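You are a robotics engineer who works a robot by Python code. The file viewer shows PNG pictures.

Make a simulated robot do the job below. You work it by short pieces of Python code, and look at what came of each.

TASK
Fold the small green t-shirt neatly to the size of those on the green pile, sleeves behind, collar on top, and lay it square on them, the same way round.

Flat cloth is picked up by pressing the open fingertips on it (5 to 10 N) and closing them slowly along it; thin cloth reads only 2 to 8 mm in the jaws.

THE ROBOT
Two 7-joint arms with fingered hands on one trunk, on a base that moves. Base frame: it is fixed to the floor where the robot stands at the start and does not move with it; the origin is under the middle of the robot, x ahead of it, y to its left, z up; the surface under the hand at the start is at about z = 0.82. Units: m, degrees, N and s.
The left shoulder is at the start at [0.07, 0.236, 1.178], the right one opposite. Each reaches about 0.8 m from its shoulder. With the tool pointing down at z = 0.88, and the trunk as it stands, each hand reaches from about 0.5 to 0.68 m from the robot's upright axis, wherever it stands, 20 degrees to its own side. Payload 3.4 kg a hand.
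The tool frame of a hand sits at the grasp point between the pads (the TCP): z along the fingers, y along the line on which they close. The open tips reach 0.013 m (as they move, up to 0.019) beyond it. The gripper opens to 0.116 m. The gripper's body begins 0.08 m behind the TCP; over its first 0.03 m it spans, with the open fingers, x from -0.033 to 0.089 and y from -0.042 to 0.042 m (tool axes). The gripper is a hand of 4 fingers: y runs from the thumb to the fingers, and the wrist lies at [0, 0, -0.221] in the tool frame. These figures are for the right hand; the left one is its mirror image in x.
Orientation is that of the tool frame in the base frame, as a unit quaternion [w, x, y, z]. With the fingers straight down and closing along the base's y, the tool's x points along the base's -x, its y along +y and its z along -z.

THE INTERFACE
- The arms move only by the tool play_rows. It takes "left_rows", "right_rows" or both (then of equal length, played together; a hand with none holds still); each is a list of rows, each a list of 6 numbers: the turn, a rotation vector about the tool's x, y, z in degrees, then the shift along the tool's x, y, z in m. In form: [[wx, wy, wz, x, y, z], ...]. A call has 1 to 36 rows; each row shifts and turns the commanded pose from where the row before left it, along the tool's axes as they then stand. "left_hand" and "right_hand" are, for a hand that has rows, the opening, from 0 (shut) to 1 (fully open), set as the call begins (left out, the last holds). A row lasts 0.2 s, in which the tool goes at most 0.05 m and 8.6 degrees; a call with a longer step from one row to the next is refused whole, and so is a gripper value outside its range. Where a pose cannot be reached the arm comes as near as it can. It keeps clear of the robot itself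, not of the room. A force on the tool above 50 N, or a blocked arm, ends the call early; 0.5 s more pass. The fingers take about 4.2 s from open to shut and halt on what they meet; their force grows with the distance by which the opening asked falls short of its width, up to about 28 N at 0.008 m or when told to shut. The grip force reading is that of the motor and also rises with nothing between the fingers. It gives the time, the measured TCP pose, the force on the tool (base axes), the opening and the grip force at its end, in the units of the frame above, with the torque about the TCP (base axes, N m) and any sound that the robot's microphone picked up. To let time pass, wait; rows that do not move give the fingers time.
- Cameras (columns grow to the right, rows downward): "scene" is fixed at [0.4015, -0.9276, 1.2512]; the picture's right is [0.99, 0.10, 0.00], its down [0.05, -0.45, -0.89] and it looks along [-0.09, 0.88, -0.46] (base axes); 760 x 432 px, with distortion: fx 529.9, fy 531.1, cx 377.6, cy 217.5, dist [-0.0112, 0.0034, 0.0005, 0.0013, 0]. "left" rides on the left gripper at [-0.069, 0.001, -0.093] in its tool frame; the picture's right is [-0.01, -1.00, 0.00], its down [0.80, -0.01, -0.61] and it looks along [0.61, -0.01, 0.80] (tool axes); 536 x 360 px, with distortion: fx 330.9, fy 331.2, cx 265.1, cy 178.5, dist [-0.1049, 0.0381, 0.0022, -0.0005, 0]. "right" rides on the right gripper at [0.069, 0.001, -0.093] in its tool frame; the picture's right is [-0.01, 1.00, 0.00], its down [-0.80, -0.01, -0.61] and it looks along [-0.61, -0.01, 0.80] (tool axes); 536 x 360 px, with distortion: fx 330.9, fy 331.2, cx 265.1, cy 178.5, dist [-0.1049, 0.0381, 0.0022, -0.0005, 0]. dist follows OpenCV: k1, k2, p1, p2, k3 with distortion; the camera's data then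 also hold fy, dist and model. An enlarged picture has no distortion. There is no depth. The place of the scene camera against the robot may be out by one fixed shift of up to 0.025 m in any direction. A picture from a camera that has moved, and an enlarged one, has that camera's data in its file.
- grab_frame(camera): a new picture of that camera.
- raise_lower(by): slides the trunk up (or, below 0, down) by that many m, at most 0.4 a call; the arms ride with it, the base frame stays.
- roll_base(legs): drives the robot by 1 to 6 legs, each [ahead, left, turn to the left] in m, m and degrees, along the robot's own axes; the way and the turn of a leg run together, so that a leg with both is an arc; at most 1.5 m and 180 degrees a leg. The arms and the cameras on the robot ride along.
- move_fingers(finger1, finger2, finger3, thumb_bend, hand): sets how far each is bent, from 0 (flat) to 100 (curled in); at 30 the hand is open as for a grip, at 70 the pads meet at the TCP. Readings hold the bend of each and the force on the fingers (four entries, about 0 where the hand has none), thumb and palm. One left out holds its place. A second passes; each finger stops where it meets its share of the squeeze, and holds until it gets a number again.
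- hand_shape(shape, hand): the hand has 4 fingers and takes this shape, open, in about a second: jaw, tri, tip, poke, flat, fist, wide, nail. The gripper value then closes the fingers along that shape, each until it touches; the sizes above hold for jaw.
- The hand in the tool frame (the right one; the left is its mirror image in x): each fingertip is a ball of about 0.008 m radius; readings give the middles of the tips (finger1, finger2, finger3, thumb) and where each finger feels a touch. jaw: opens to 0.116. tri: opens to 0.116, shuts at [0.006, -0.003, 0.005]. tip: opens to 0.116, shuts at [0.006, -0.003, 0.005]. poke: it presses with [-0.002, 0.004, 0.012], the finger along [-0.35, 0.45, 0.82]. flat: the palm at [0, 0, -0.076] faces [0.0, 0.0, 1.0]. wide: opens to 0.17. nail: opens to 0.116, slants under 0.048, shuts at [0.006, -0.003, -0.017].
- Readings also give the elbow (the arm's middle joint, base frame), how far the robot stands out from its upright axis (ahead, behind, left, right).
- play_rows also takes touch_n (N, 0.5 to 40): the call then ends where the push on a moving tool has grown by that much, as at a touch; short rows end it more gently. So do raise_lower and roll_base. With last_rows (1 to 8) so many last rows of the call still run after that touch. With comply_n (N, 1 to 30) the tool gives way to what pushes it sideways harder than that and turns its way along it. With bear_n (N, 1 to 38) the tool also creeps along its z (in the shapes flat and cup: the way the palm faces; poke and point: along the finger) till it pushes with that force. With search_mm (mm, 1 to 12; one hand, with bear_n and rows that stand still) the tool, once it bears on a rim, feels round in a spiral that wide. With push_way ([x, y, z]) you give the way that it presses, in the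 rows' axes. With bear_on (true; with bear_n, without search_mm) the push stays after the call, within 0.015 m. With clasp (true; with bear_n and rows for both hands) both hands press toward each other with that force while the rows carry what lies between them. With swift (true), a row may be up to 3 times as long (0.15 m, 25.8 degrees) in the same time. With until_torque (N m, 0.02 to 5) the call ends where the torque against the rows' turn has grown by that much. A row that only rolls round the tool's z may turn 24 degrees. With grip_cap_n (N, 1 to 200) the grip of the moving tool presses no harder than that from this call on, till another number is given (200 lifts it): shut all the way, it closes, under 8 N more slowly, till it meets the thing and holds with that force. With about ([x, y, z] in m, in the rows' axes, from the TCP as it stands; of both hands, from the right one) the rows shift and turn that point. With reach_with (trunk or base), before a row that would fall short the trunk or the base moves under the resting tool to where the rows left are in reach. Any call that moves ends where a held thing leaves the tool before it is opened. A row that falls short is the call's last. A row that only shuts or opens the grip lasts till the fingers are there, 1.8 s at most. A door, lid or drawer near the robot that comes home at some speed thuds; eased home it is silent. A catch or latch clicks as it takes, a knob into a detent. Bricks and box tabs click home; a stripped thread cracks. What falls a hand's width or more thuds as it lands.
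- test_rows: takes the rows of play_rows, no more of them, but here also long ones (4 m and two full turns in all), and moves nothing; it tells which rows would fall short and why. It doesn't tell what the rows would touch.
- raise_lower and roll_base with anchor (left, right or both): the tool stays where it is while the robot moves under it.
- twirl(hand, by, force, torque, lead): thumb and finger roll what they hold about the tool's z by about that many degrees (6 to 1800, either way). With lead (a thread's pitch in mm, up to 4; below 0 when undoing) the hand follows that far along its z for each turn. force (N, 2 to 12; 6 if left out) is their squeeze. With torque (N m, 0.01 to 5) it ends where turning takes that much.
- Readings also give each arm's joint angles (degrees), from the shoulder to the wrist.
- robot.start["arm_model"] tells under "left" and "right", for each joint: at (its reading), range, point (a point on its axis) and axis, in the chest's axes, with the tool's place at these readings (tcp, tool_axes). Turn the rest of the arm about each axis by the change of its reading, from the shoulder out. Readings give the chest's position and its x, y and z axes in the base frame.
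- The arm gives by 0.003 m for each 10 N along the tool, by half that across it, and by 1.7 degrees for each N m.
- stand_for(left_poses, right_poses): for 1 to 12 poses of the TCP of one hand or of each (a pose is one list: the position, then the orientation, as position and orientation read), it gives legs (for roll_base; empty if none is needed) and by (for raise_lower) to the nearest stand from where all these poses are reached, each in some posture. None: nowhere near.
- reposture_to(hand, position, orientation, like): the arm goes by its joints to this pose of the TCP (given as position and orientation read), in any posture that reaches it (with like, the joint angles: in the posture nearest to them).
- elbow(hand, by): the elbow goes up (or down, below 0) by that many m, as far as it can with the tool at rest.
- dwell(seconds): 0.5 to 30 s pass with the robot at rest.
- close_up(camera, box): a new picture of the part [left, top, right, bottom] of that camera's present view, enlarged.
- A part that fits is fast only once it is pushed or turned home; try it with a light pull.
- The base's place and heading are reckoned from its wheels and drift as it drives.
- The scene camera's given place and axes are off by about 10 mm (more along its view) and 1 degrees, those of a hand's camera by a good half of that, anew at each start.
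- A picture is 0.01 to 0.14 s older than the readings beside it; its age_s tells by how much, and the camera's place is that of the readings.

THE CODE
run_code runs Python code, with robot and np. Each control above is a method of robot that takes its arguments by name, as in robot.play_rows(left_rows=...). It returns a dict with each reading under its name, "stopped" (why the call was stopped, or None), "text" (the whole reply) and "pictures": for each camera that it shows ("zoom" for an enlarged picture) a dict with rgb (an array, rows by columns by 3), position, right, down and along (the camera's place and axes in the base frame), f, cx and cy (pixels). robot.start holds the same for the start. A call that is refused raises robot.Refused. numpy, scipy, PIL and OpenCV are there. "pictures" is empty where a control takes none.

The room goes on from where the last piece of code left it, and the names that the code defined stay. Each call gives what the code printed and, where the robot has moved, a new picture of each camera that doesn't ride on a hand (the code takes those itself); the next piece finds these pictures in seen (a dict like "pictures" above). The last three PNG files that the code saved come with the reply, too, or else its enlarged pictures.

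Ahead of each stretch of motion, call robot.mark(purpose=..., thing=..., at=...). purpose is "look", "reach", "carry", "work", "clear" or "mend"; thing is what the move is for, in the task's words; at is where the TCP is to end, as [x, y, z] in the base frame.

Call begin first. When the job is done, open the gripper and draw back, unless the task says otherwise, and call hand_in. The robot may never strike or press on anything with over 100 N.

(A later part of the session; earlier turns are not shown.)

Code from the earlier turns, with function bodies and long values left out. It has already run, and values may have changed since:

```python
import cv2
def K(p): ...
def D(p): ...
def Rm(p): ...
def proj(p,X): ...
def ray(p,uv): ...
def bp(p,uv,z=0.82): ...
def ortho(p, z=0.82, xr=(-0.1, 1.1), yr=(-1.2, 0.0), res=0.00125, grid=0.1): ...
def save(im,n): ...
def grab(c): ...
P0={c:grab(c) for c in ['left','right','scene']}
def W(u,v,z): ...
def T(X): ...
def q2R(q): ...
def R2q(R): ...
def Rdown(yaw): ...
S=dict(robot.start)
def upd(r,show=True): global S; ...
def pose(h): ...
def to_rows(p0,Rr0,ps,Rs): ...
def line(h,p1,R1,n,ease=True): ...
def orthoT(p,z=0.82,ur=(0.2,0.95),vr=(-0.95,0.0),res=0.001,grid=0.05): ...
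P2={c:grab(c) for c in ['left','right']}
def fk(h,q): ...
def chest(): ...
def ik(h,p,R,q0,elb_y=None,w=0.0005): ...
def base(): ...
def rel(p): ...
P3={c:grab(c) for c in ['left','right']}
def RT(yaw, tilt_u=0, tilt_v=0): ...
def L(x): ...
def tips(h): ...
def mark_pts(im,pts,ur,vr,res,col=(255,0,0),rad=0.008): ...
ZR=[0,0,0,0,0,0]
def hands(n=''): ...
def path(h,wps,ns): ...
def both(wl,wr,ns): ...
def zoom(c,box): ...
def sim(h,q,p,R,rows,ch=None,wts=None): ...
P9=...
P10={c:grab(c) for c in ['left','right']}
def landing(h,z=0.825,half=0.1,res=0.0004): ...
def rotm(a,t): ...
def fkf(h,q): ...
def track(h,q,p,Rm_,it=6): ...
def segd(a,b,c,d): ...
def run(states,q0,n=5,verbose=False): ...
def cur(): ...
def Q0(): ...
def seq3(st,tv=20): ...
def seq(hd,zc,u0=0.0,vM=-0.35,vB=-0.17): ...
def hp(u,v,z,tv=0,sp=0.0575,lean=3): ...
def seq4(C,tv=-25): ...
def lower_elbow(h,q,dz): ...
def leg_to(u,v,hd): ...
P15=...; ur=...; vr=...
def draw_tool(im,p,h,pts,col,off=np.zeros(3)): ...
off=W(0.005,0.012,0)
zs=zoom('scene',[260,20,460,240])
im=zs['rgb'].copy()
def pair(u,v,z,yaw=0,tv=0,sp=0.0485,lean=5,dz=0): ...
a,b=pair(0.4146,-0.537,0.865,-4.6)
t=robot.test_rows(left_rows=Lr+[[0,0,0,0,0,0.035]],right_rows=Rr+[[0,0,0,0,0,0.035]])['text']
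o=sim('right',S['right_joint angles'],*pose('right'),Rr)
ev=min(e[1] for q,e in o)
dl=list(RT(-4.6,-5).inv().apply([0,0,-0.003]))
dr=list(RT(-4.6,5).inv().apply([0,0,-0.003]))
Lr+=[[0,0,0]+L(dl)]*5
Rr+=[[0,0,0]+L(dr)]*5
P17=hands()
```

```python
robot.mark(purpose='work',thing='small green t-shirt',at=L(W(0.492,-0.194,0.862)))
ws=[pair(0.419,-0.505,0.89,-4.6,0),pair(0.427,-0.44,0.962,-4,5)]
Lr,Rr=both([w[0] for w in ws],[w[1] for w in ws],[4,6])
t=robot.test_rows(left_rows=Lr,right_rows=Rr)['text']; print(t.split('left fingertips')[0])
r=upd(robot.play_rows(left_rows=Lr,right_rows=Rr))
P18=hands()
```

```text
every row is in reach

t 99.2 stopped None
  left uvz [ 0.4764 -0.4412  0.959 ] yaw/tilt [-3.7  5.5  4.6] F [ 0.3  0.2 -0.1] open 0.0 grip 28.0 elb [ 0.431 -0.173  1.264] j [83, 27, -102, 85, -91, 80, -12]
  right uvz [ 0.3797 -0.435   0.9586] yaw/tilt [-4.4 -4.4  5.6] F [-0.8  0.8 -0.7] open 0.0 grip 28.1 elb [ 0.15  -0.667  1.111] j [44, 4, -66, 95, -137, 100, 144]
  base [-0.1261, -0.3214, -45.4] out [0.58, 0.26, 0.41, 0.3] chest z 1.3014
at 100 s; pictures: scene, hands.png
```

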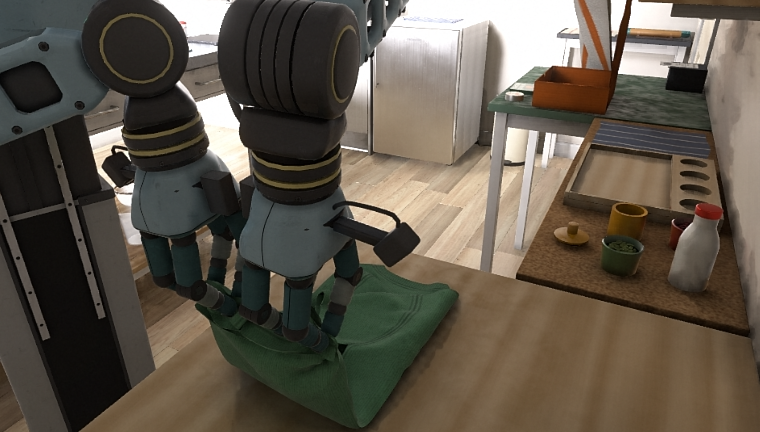

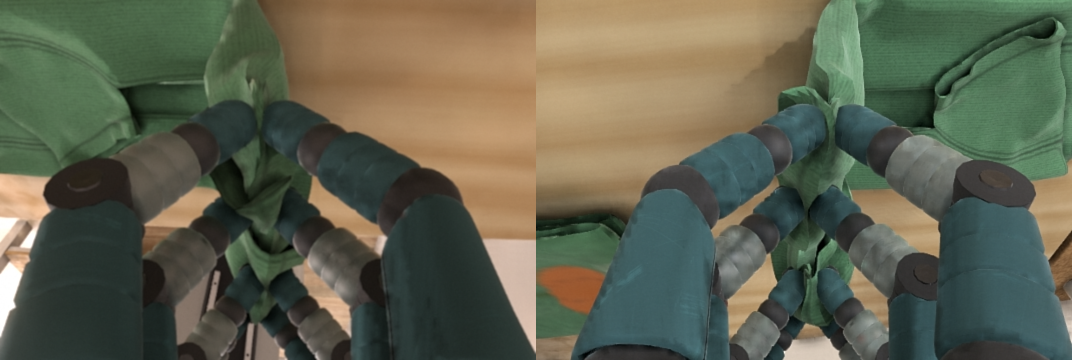

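```python
c=cur()[0]
r=upd(robot.roll_base(legs=[leg_to(c[0]+0.008,c[1]+0.172,c[2])]))
cc=cur(); print(np.round(cc[0],3))
ws=[pair(0.442,-0.222,0.91,-3,8),pair(0.444,-0.196,0.868,-2.7,10)]
Lr,Rr=both([w[0] for w in ws],[w[1] for w in ws],[4,4])
t=robot.test_rows(left_rows=Lr,right_rows=Rr)['text']; print(t.split('left fingertips')[0])
if t.startswith('every row'):
    r=upd(robot.play_rows(left_rows=Lr,right_rows=Rr))
P19=hands(); P19['scene']=grab('scene')
save(orthoT(P19['scene'],z=0.83,ur=ur,vr=vr,res=0.0006),'o_scene.png')
save(np.concatenate([landing('left',0.828),landing('right',0.828)],1),'land.png')
```

```text
t 101.8 stopped None
  left uvz [ 0.485  -0.2689  0.9588] yaw/tilt [-3.7  5.5  4.6] F [0.2 0.1 0.2] open 0.0 grip 27.9 elb [0.438 0.    1.264] j [83, 27, -102, 85, -91, 80, -12]
  right uvz [ 0.3884 -0.2633  0.9582] yaw/tilt [-4.3 -4.3  5.5] F [-1.2 -0.5  0.1] open 0.0 grip 28.5 elb [ 0.159 -0.495  1.111] j [44, 4, -66, 95, -137, 100, 144]
  base [-0.0603, -0.1702, -45.0] out [0.58, 0.26, 0.41, 0.3] chest z 1.3014
[  0.005  -0.181 -24.      1.301]
every row is in reach

t 104.6 stopped None
  left uvz [ 0.4921 -0.1976  0.8679] yaw/tilt [-1.7  5.3  9.6] F [ 0.4 -0.   0.9] open 0.0 grip 28.0 elb [0.431 0.024 1.229] j [75, 31, -108, 82, -98, 74, -14]
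  right uvz [ 0.396  -0.1932  0.8677] yaw/tilt [-3.6 -4.4 10. ] F [-0.7 -0.6  0.4] open 0.0 grip 27.7 elb [ 0.155 -0.443  1.095] j [38, -5, -73, 76, -142, 82, 140]
  base [-0.0603, -0.1702, -45.0] out [0.56, 0.26, 0.43, 0.29] chest z 1.3014
at 105 s; pictures: scene, hands.png, o_scene.png, land.png
```

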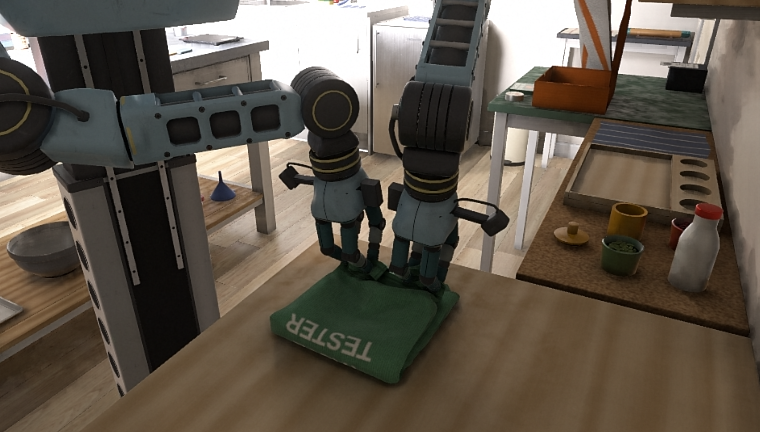

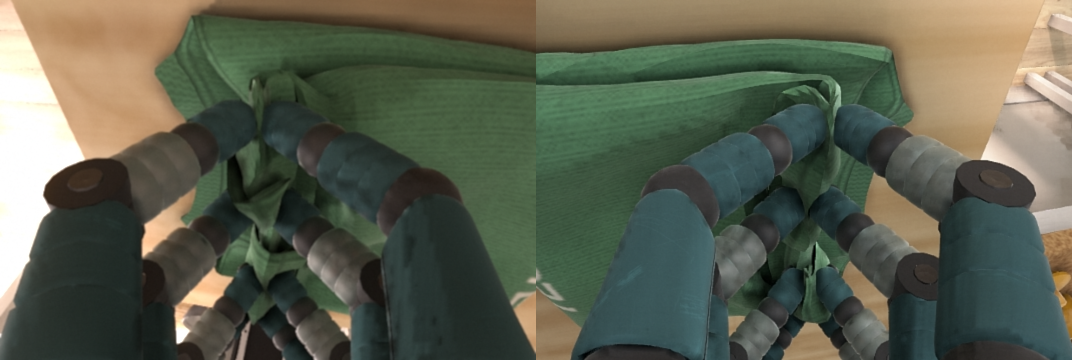

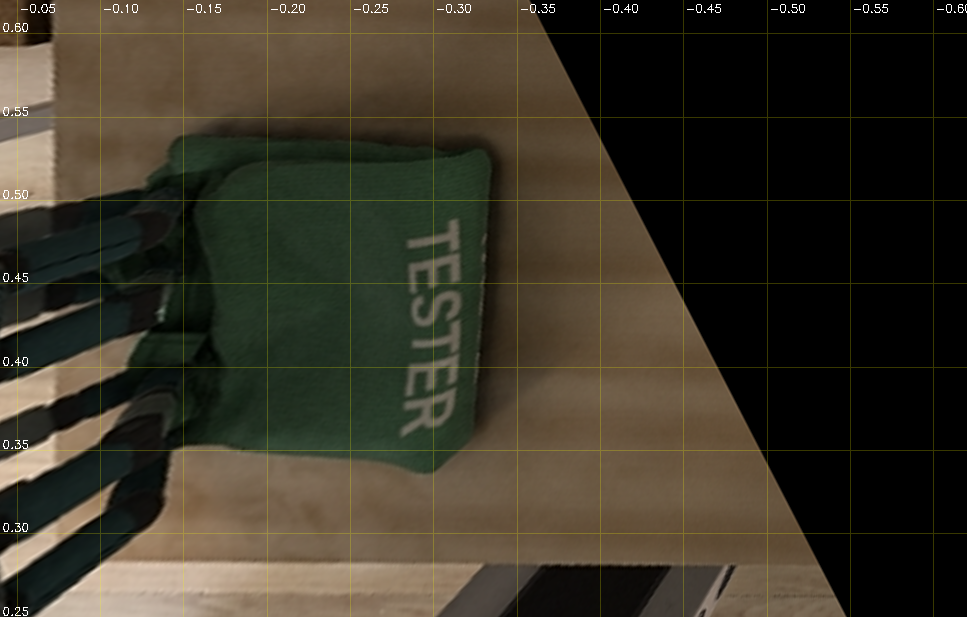

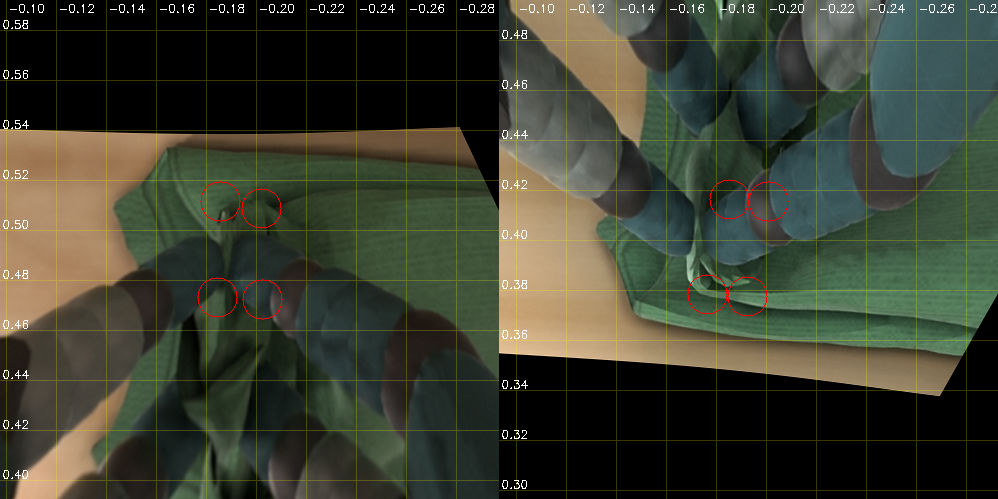

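```python
a=orthoT(P0['scene'],z=0.823,ur=(0.45,0.70),vr=(-0.40,-0.04),res=0.0006,grid=0.02); b=orthoT(P2['left'],z=0.823,ur=(0.45,0.70),vr=(-0.40,-0.04),res=0.0006,grid=0.02)
save(np.concatenate([a,b],0),'cmp.png')
save(cv2.resize(zoom('scene',[250,250,480,400])['rgb'],None,fx=1.4,fy=1.4),'z1.png')
ims=[orthoT(P[c],z=0.85,ur=(0.47,0.72),vr=(-0.88,-0.54),res=0.0007,grid=0.02) for P,c in [(P2,'left'),(P3,'left'),(P9,'left'),(P10,'left'),(P15,'left'),(P18,'right')]]
save(np.concatenate([np.concatenate(ims[i:i+2],1) for i in (0,2,4)],0),'pile.png')
```

```text
at 105 s; pictures: cmp.png, z1.png, pile.png
```

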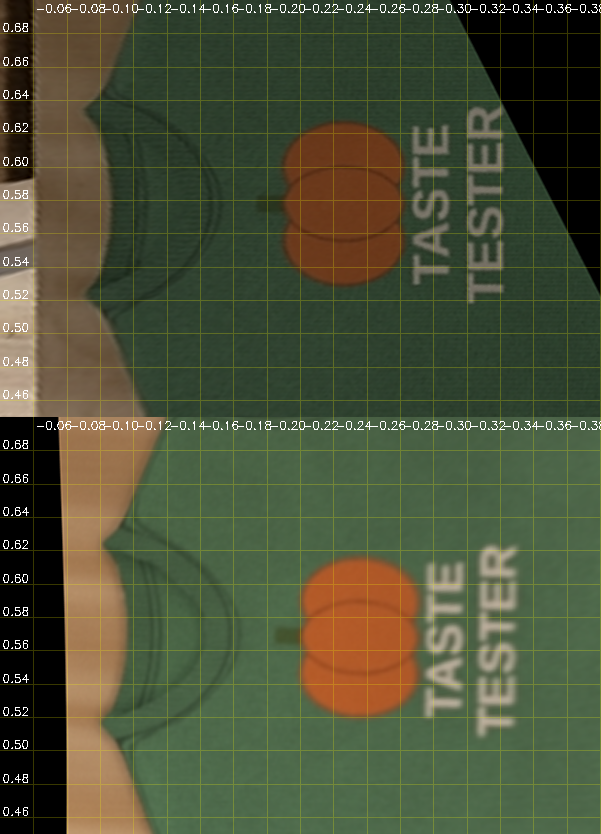

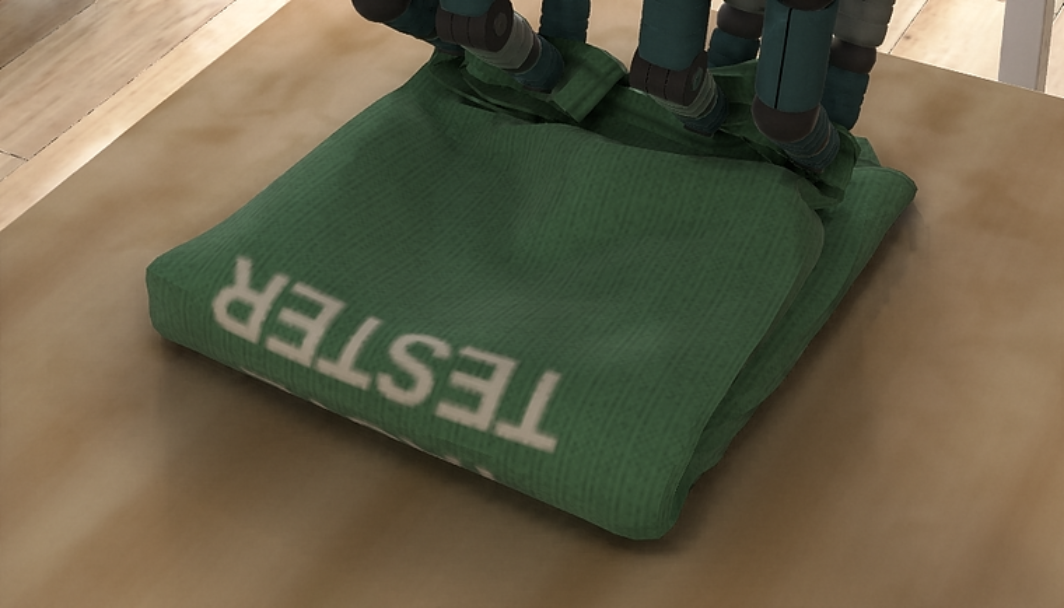

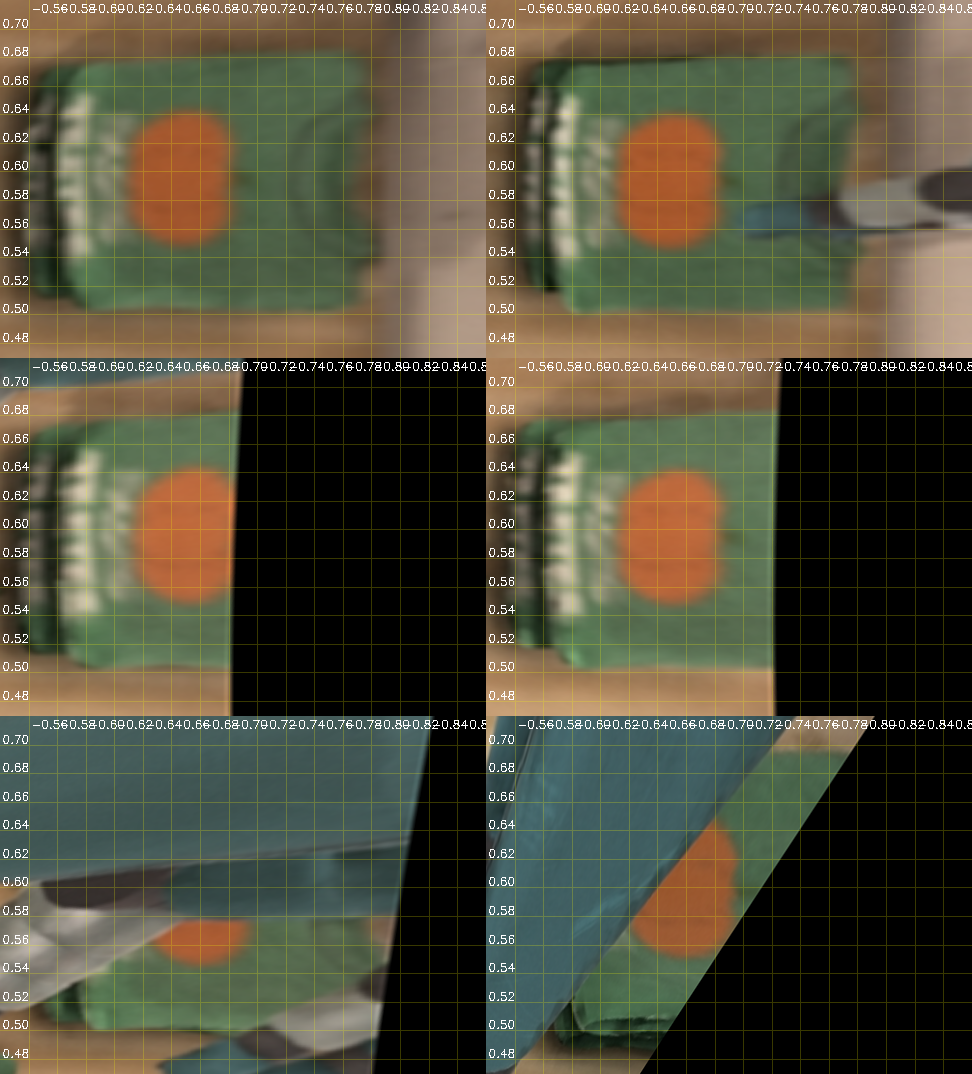

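```python
robot.mark(purpose='mend',thing='small green t-shirt',at=L(W(0.491,-0.236,0.862)))
ws=[pair(0.442,-0.24,0.92,-3,8),pair(0.437,-0.335,0.952,-3,4),pair(0.441,-0.262,0.91,-3,8),pair(0.4425,-0.235,0.864,-2.7,10)]
Lr,Rr=both([w[0] for w in ws],[w[1] for w in ws],[4,5,5,4])
t=robot.test_rows(left_rows=Lr,right_rows=Rr)['text']; print(t.split('left fingertips')[0])
SO=W(-0.010,-0.011,0)
def scene():
    p=dict(grab('scene')); p['position']=np.array(p['position'])+SO; return p
if t.startswith('every row'):
    r=upd(robot.play_rows(left_rows=Lr,right_rows=Rr))
P20=hands(); P20['scene']=scene()
save(orthoT(P20['scene'],z=0.825,ur=ur,vr=vr,res=0.0006),'o_scene.png')
save(cv2.resize(zoom('scene',[230,250,480,420])['rgb'],None,fx=1.4,fy=1.4),'z1.png')
```

```text
every row is in reach

t 108.7 stopped None
  left uvz [ 0.4906 -0.2389  0.8647] yaw/tilt [-1.6  5.7  9.9] F [0.4 0.  1.1] open 0.0 grip 27.6 elb [ 0.427 -0.016  1.218] j [73, 23, -106, 73, -96, 75, -14]
  right uvz [ 0.3942 -0.2326  0.8643] yaw/tilt [-3.7 -4.6 10.2] F [-0.6 -0.6  0.6] open 0.0 grip 28.2 elb [ 0.144 -0.473  1.091] j [38, 1, -71, 81, -141, 82, 138]
  base [-0.0603, -0.1702, -45.0] out [0.58, 0.26, 0.39, 0.3] chest z 1.3015
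at 109 s; pictures: scene, hands.png, o_scene.png, z1.png
```

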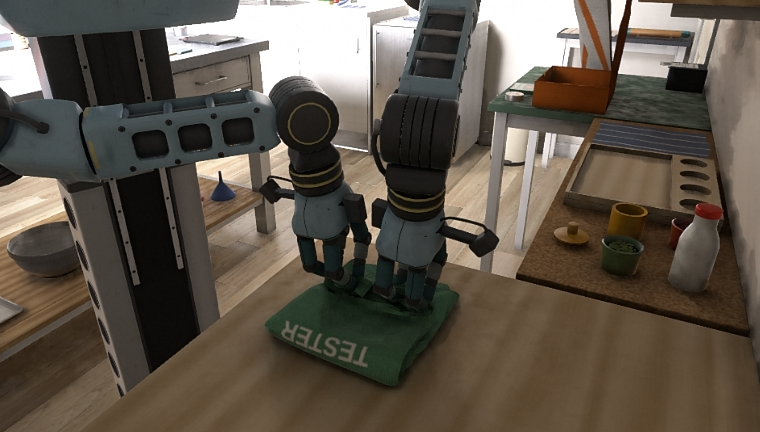

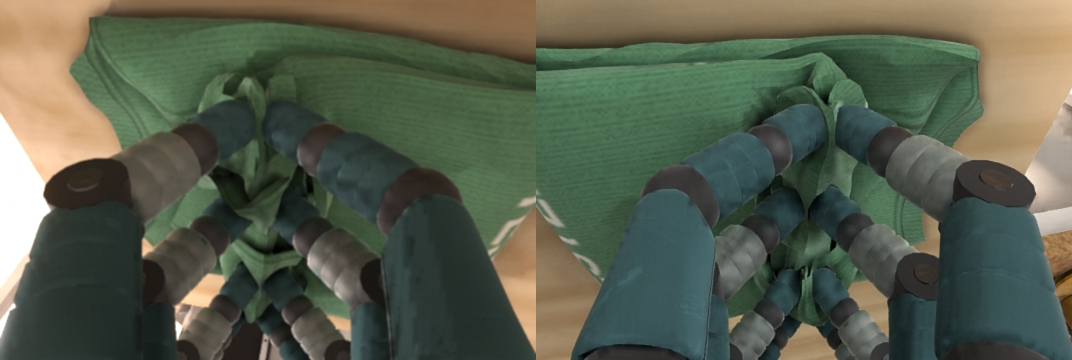

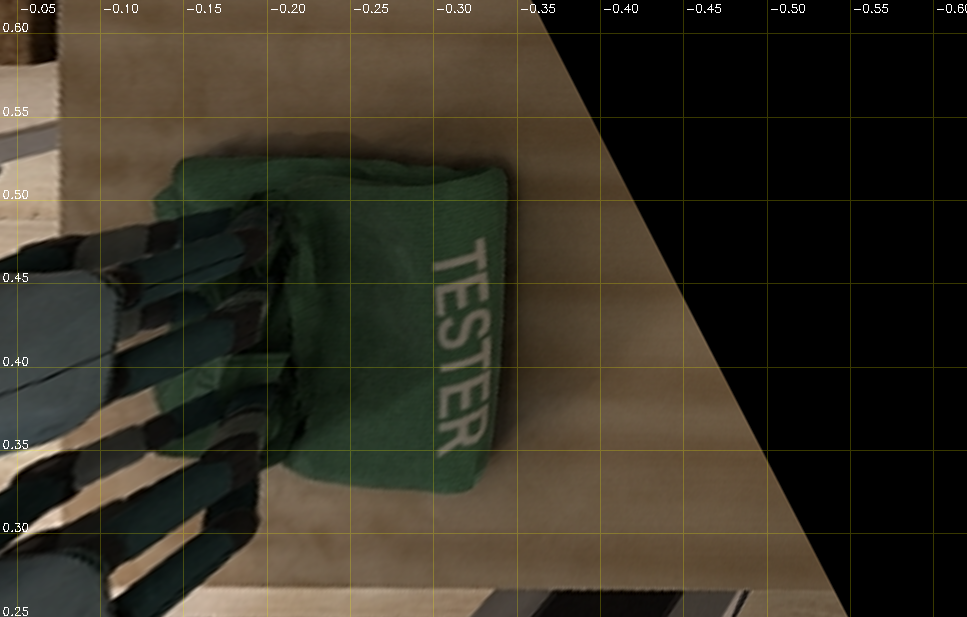

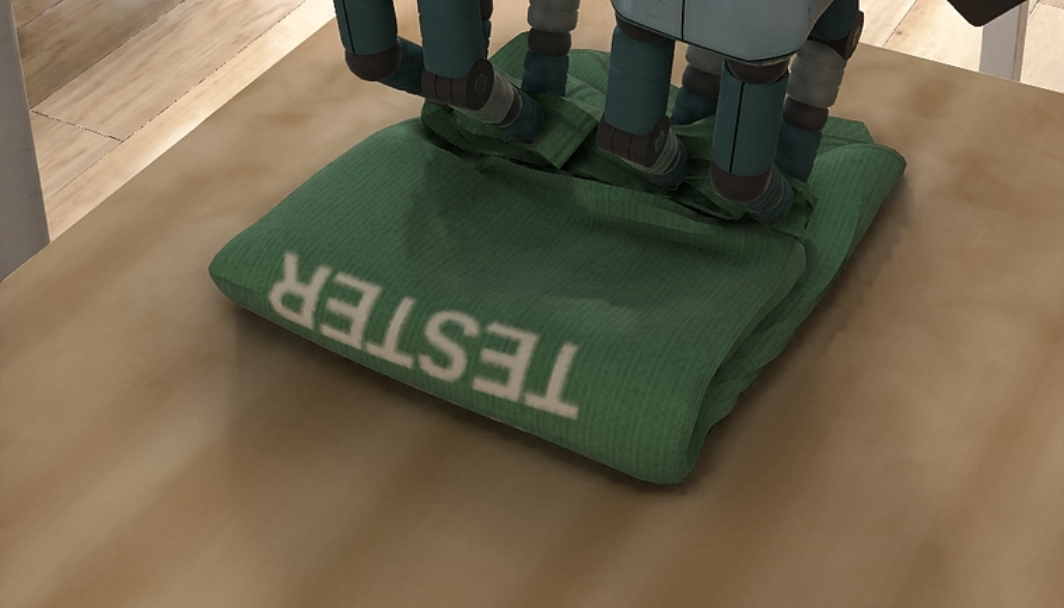

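```python
robot.mark(purpose='mend',thing='small green t-shirt',at=L(W(0.491,-0.236,0.862)))
ws=[pair(0.441,-0.265,0.92,-3,6),pair(0.436,-0.35,0.955,-3,0),pair(0.431,-0.44,0.915,-3.5,-12)]
Lr,Rr=both([w[0] for w in ws],[w[1] for w in ws],[4,5,6])
t=robot.test_rows(left_rows=Lr,right_rows=Rr)['text']; print(t.split('left fingertips')[0])
if t.startswith('every row'):
    r=upd(robot.play_rows(left_rows=Lr,right_rows=Rr))
P21=hands()
save(cv2.resize(zoom('scene',[200,230,500,432])['rgb'],None,fx=1.4,fy=1.4),'z1.png')
```

```text
every row is in reach

t 113.2 stopped None
  left uvz [ 0.4785 -0.442   0.914 ] yaw/tilt [ -4.5   3.7 -12. ] F [ 0.2 -0.8 -0.8] open 0.0 grip 27.8 elb [ 0.393 -0.12   1.218] j [73, 0, -96, 50, -91, 64, -21]
  right uvz [ 0.3834 -0.4374  0.9144] yaw/tilt [ -2.2  -5.6 -11.6] F [-0.3 -0.2 -0.9] open 0.0 grip 28.2 elb [ 0.123 -0.579  1.132] j [48, 24, -72, 98, -140, 97, 134]
  base [-0.0603, -0.1702, -45.0] out [0.63, 0.26, 0.29, 0.39] chest z 1.301
at 114 s; pictures: scene, hands.png, z1.png
```

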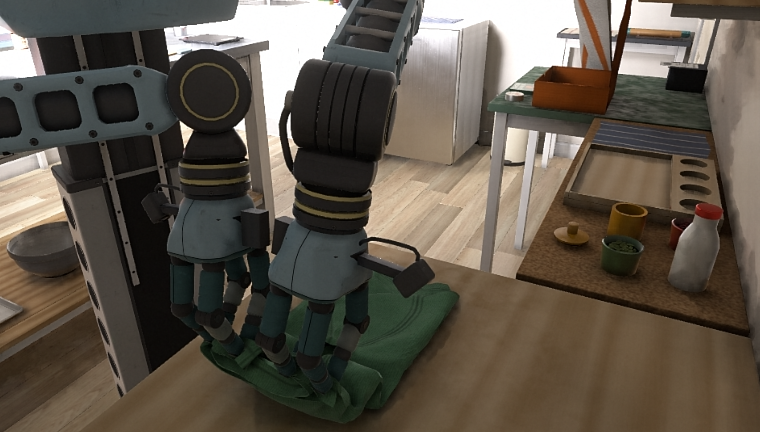

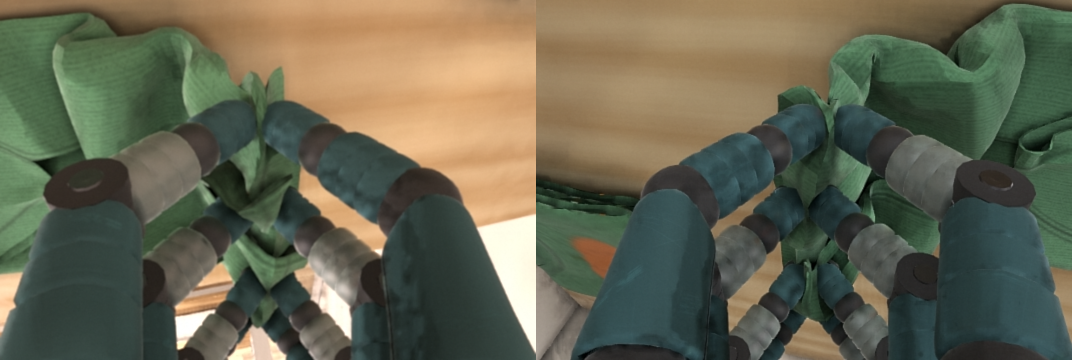

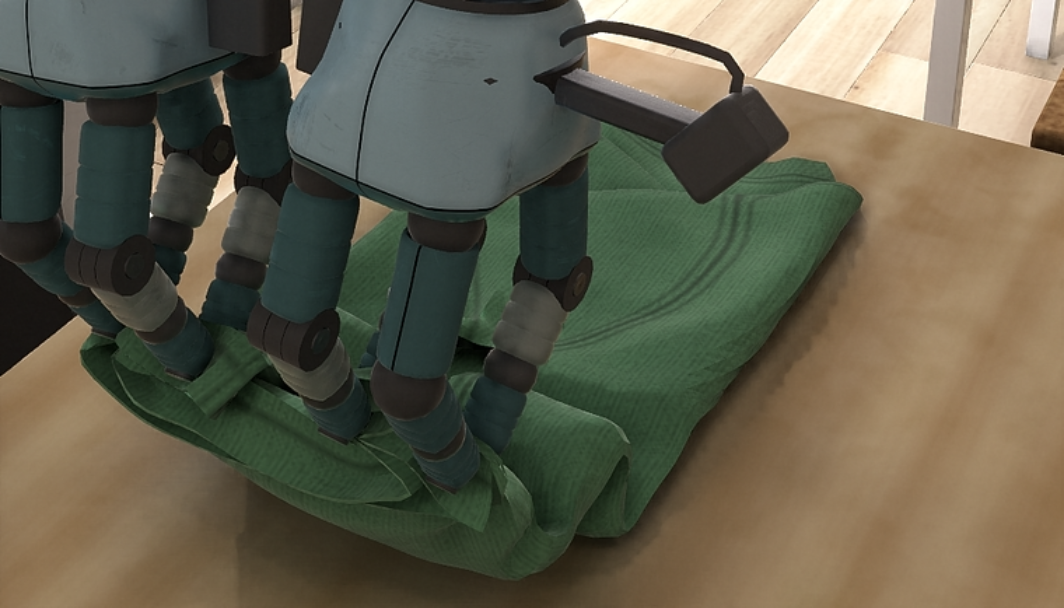

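```python
ws=[pair(0.430,-0.47,0.965,-3.5,-22),pair(0.426,-0.53,0.935,-3.5,-33)]
Lr,Rr=both([w[0] for w in ws],[w[1] for w in ws],[5,6])
t=robot.test_rows(left_rows=Lr,right_rows=Rr)['text']; print(t.split('left fingertips')[0])
if t.startswith('every row'):
    r=upd(robot.play_rows(left_rows=Lr,right_rows=Rr))
    P22=hands()
    save(cv2.resize(zoom('scene',[200,230,500,432])['rgb'],None,fx=1.4,fy=1.4),'z1.png')
```

```text
every row is in reach

t 116.7 stopped None
  left uvz [ 0.4733 -0.5332  0.9346] yaw/tilt [ -5.9   2.6 -33.4] F [ 0.2 -1.3 -2.3] open 0.0 grip 27.7 elb [ 0.372 -0.142  1.202] j [68, -6, -87, 40, -88, 48, -34]
  right uvz [ 0.3768 -0.5274  0.9344] yaw/tilt [ -0.2  -6.1 -32.6] F [-0.1  0.9  0.6] open 0.0 grip 27.7 elb [ 0.136 -0.609  1.183] j [62, 29, -90, 99, -142, 102, 139]
  base [-0.0603, -0.1702, -45.0] out [0.65, 0.26, 0.29, 0.4] chest z 1.3019
at 117 s; pictures: scene, hands.png, z1.png
```

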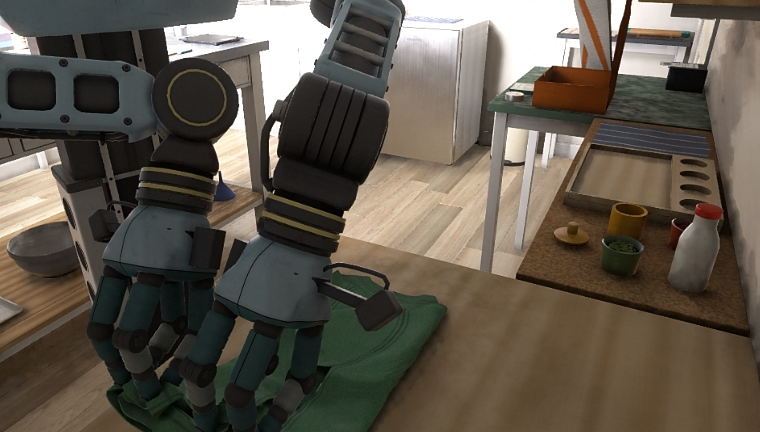

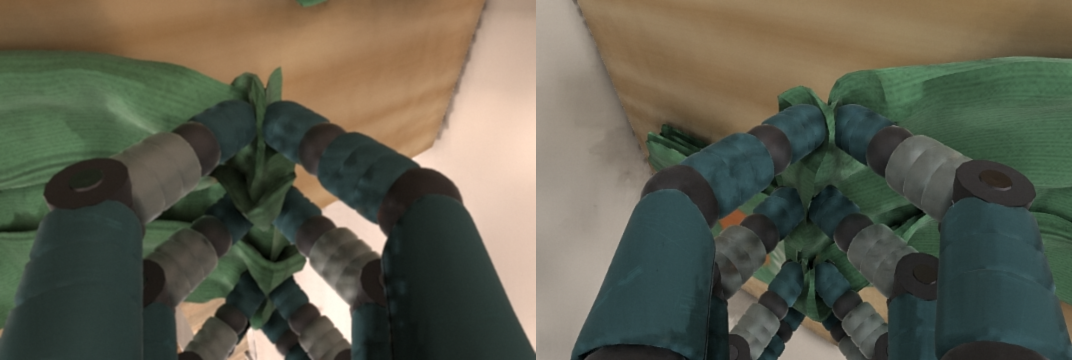

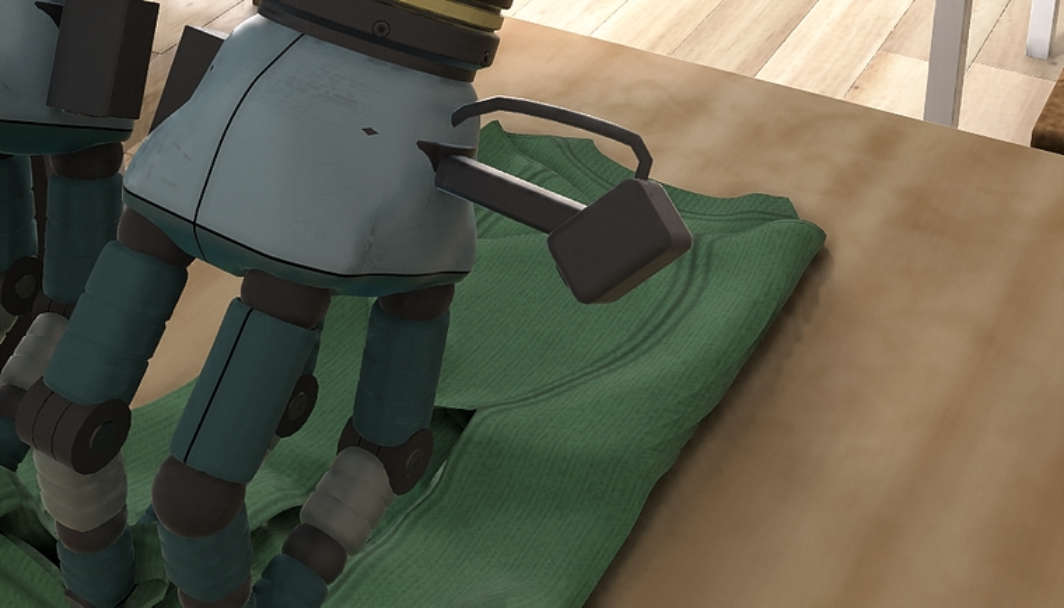

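```python
P22['scene']=scene()
save(orthoT(P22['scene'],z=0.825,ur=ur,vr=vr,res=0.0006),'o_scene.png')
```

```text
at 117 s; pictures: o_scene.png
```

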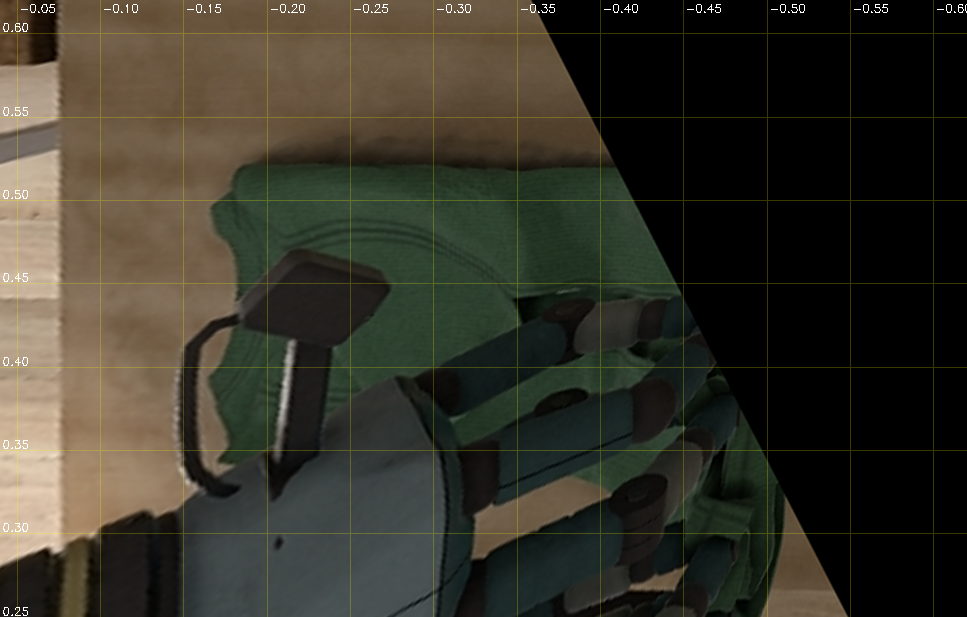

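```python
robot.mark(purpose='work',thing='small green t-shirt',at=L(W(0.48,-0.27,0.868)))
ws=[pair(0.427,-0.46,0.938,-3,-20),pair(0.429,-0.385,0.935,-2.5,-6),pair(0.4305,-0.31,0.908,-2,5),pair(0.4315,-0.272,0.868,-1.5,10)]
Lr,Rr=both([w[0] for w in ws],[w[1] for w in ws],[4,4,4,4])
t=robot.test_rows(left_rows=Lr,right_rows=Rr)['text']; print(t.split('left fingertips')[0])
if t.startswith('every row'):
    r=upd(robot.play_rows(left_rows=Lr,right_rows=Rr))
    P23=hands(); P23['scene']=scene()
    save(orthoT(P23['scene'],z=0.825,ur=ur,vr=vr,res=0.0006),'o_scene.png')
    save(cv2.resize(zoom('scene',[200,250,480,432])['rgb'],None,fx=1.4,fy=1.4),'z1.png')
```

```text
every row is in reach

t 120.8 stopped None
  left uvz [ 0.4805 -0.2727  0.8684] yaw/tilt [-0.7  5.3 10.1] F [-0.1 -0.3  0.9] open 0.0 grip 28.7 elb [ 0.422 -0.045  1.217] j [73, 17, -106, 69, -95, 76, -12]
  right uvz [ 0.3835 -0.2701  0.8682] yaw/tilt [-2.3 -4.4 10. ] F [-1.3 -0.5 -0.5] open 0.0 grip 27.7 elb [ 0.149 -0.523  1.115] j [46, 11, -80, 87, -130, 78, 141]
  base [-0.0603, -0.1702, -45.0] out [0.58, 0.26, 0.36, 0.32] chest z 1.3019
at 122 s; pictures: scene, hands.png, o_scene.png, z1.png
```

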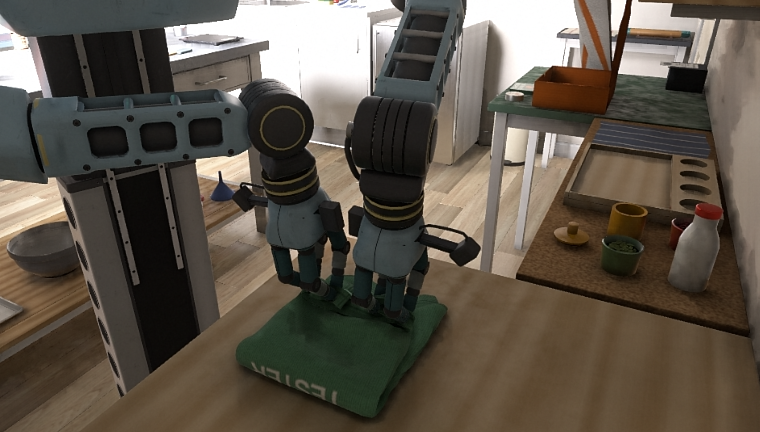

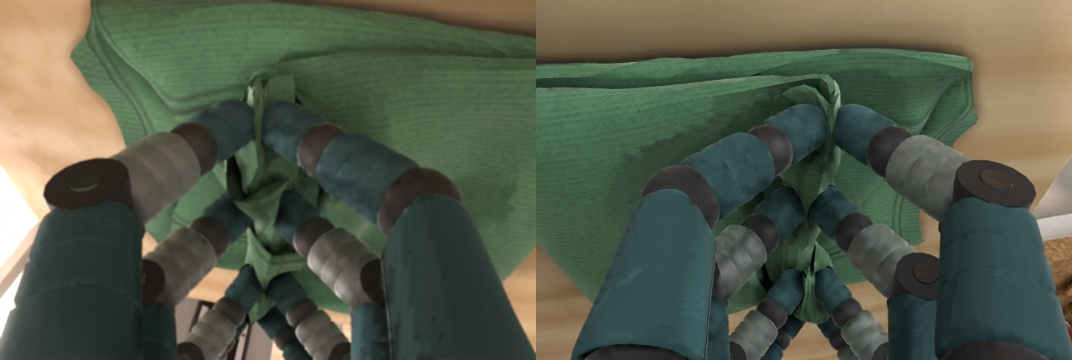

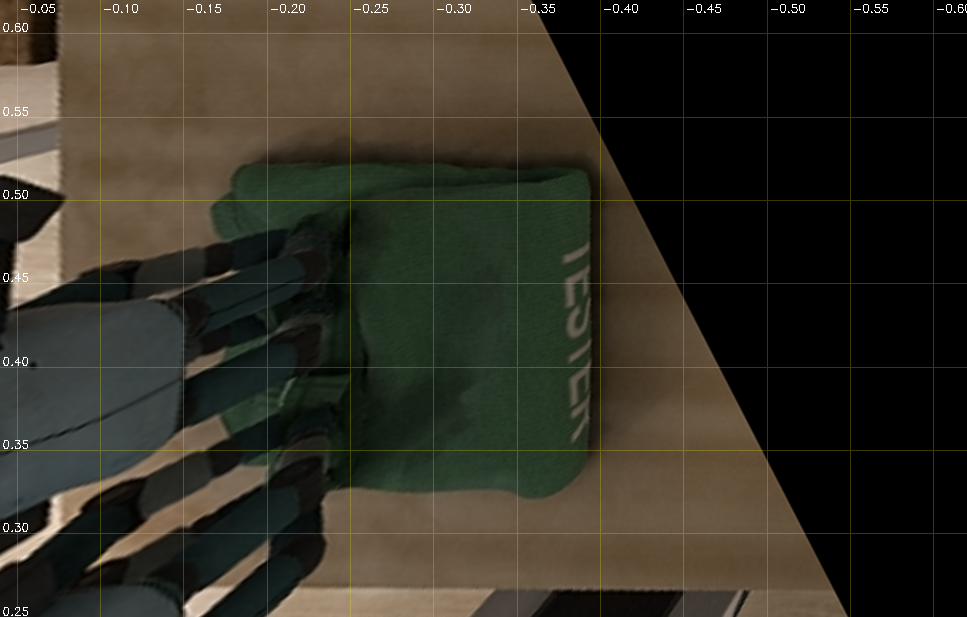

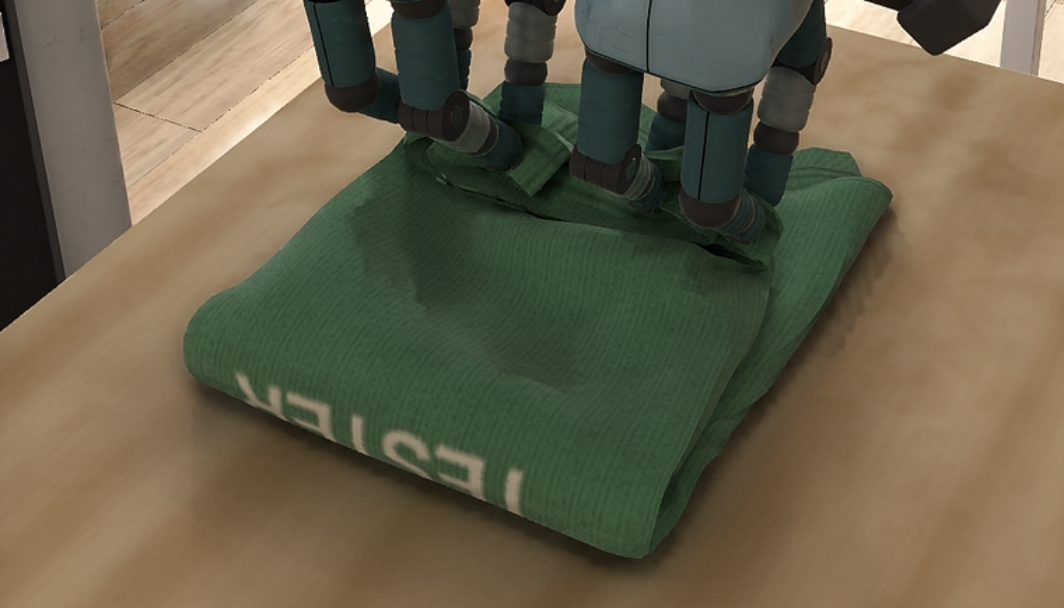

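```python
robot.mark(purpose='work',thing='small green t-shirt',at=L(W(0.481,-0.24,0.866)))
a,b=pair(0.4325,-0.241,0.866,-1.5,12)
Lr=line('left',W(*a[:3]),RT(*a[3:]),8,False); Rr=line('right',W(*b[:3]),RT(*b[3:]),8,False)
r=upd(robot.play_rows(left_rows=Lr,right_rows=Rr,left_hand=0.28,right_hand=0.28))
P24=hands()
save(cv2.resize(zoom('scene',[230,240,480,420])['rgb'],None,fx=1.4,fy=1.4),'z1.png')
print(T(tips('left')),T(tips('right')))
```

```text
t 125.2 stopped None
  left uvz [ 0.4811 -0.2424  0.866 ] yaw/tilt [-0.2  5.1 11.7] F [ 0.4 -0.1  0.6] open 0.0141 grip 0.8 elb [ 0.427 -0.024  1.22 ] j [74, 21, -107, 74, -96, 76, -11]
  right uvz [ 0.3839 -0.2397  0.866 ] yaw/tilt [-2.5 -4.9 12. ] F [-0.7  0.3 -1. ] open 0.0316 grip 0.0 elb [ 0.153 -0.507  1.111] j [45, 7, -80, 85, -131, 76, 142]
  base [-0.0603, -0.1702, -45.0] out [0.57, 0.26, 0.38, 0.3] chest z 1.3019
[[ 0.49995275 -0.23040641  0.86291573]
 [ 0.46242712 -0.22744588  0.86533067]
 [ 0.4607213  -0.25473003  0.86063652]
 [ 0.498077   -0.25626566  0.85627715]] [[ 0.36692132 -0.21380287  0.86532247]
 [ 0.4036871  -0.2160653   0.86772428]
 [ 0.40240317 -0.2627035   0.85779807]
 [ 0.36532501 -0.26165825  0.85490545]]
at 125 s; pictures: scene, hands.png, z1.png
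```

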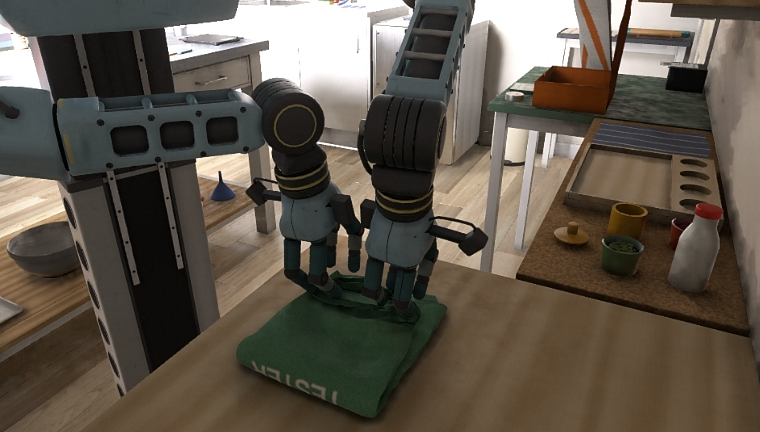

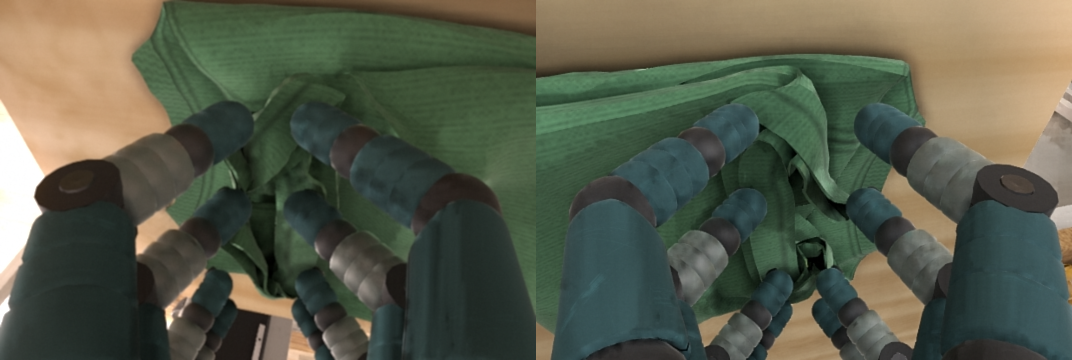

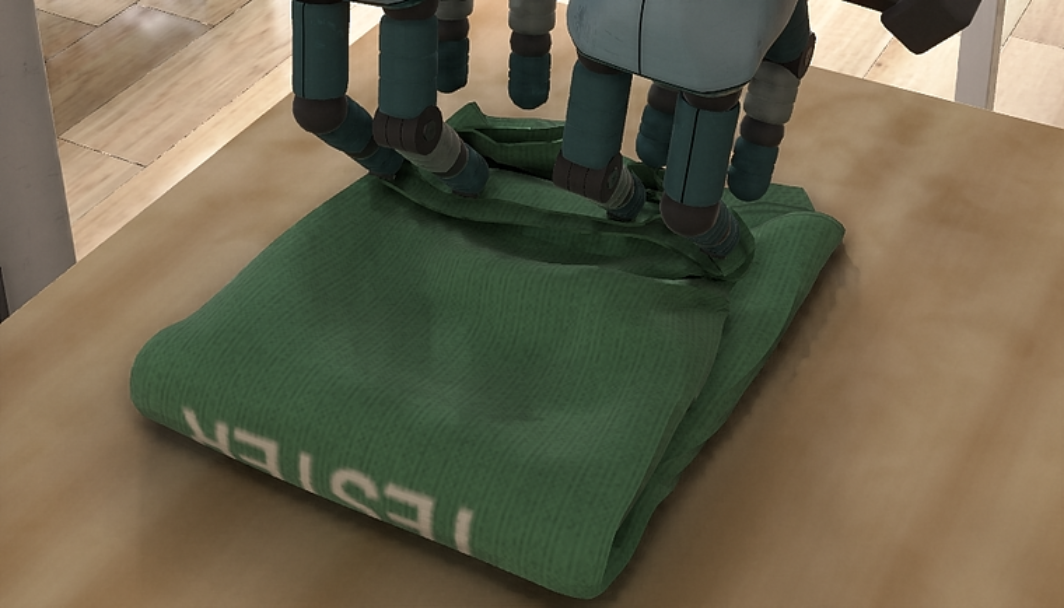

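```python
robot.mark(purpose='work',thing='small green t-shirt',at=L(W(0.482,-0.175,0.87)))
ws=[pair(0.433,-0.225,0.863,-1.5,12),pair(0.434,-0.185,0.860,-1.5,12),pair(0.434,-0.172,0.872,-1.5,12)]
Lr,Rr=both([w[0] for w in ws],[w[1] for w in ws],[4,7,3])
t=robot.test_rows(left_rows=Lr,right_rows=Rr)['text']; print(t.split('left fingertips')[0])
if t.startswith('every row'):
    r=upd(robot.play_rows(left_rows=Lr,right_rows=Rr))
    P25=hands(); P25['scene']=scene()
    save(orthoT(P25['scene'],z=0.825,ur=ur,vr=vr,res=0.0006),'o_scene.png')
    save(cv2.resize(zoom('scene',[230,240,480,420])['rgb'],None,fx=1.4,fy=1.4),'z1.png')
```

```text
every row is in reach

t 128.6 stopped None
  left uvz [ 0.4834 -0.173   0.8715] yaw/tilt [-0.7  5.  11.6] F [ 0.2  0.1 -0.2] open 0.0312 grip 0.1 elb [0.431 0.042 1.234] j [76, 35, -109, 88, -99, 75, -11]
  right uvz [ 0.3862 -0.1705  0.8722] yaw/tilt [-2.5 -4.6 12.6] F [-0.5  0.2 -0.4] open 0.0316 grip 0.1 elb [ 0.172 -0.454  1.112] j [45, -4, -82, 77, -134, 76, 146]
  base [-0.0603, -0.1702, -45.0] out [0.54, 0.26, 0.45, 0.29] chest z 1.3019
at 129 s; pictures: scene, hands.png, o_scene.png, z1.png
```

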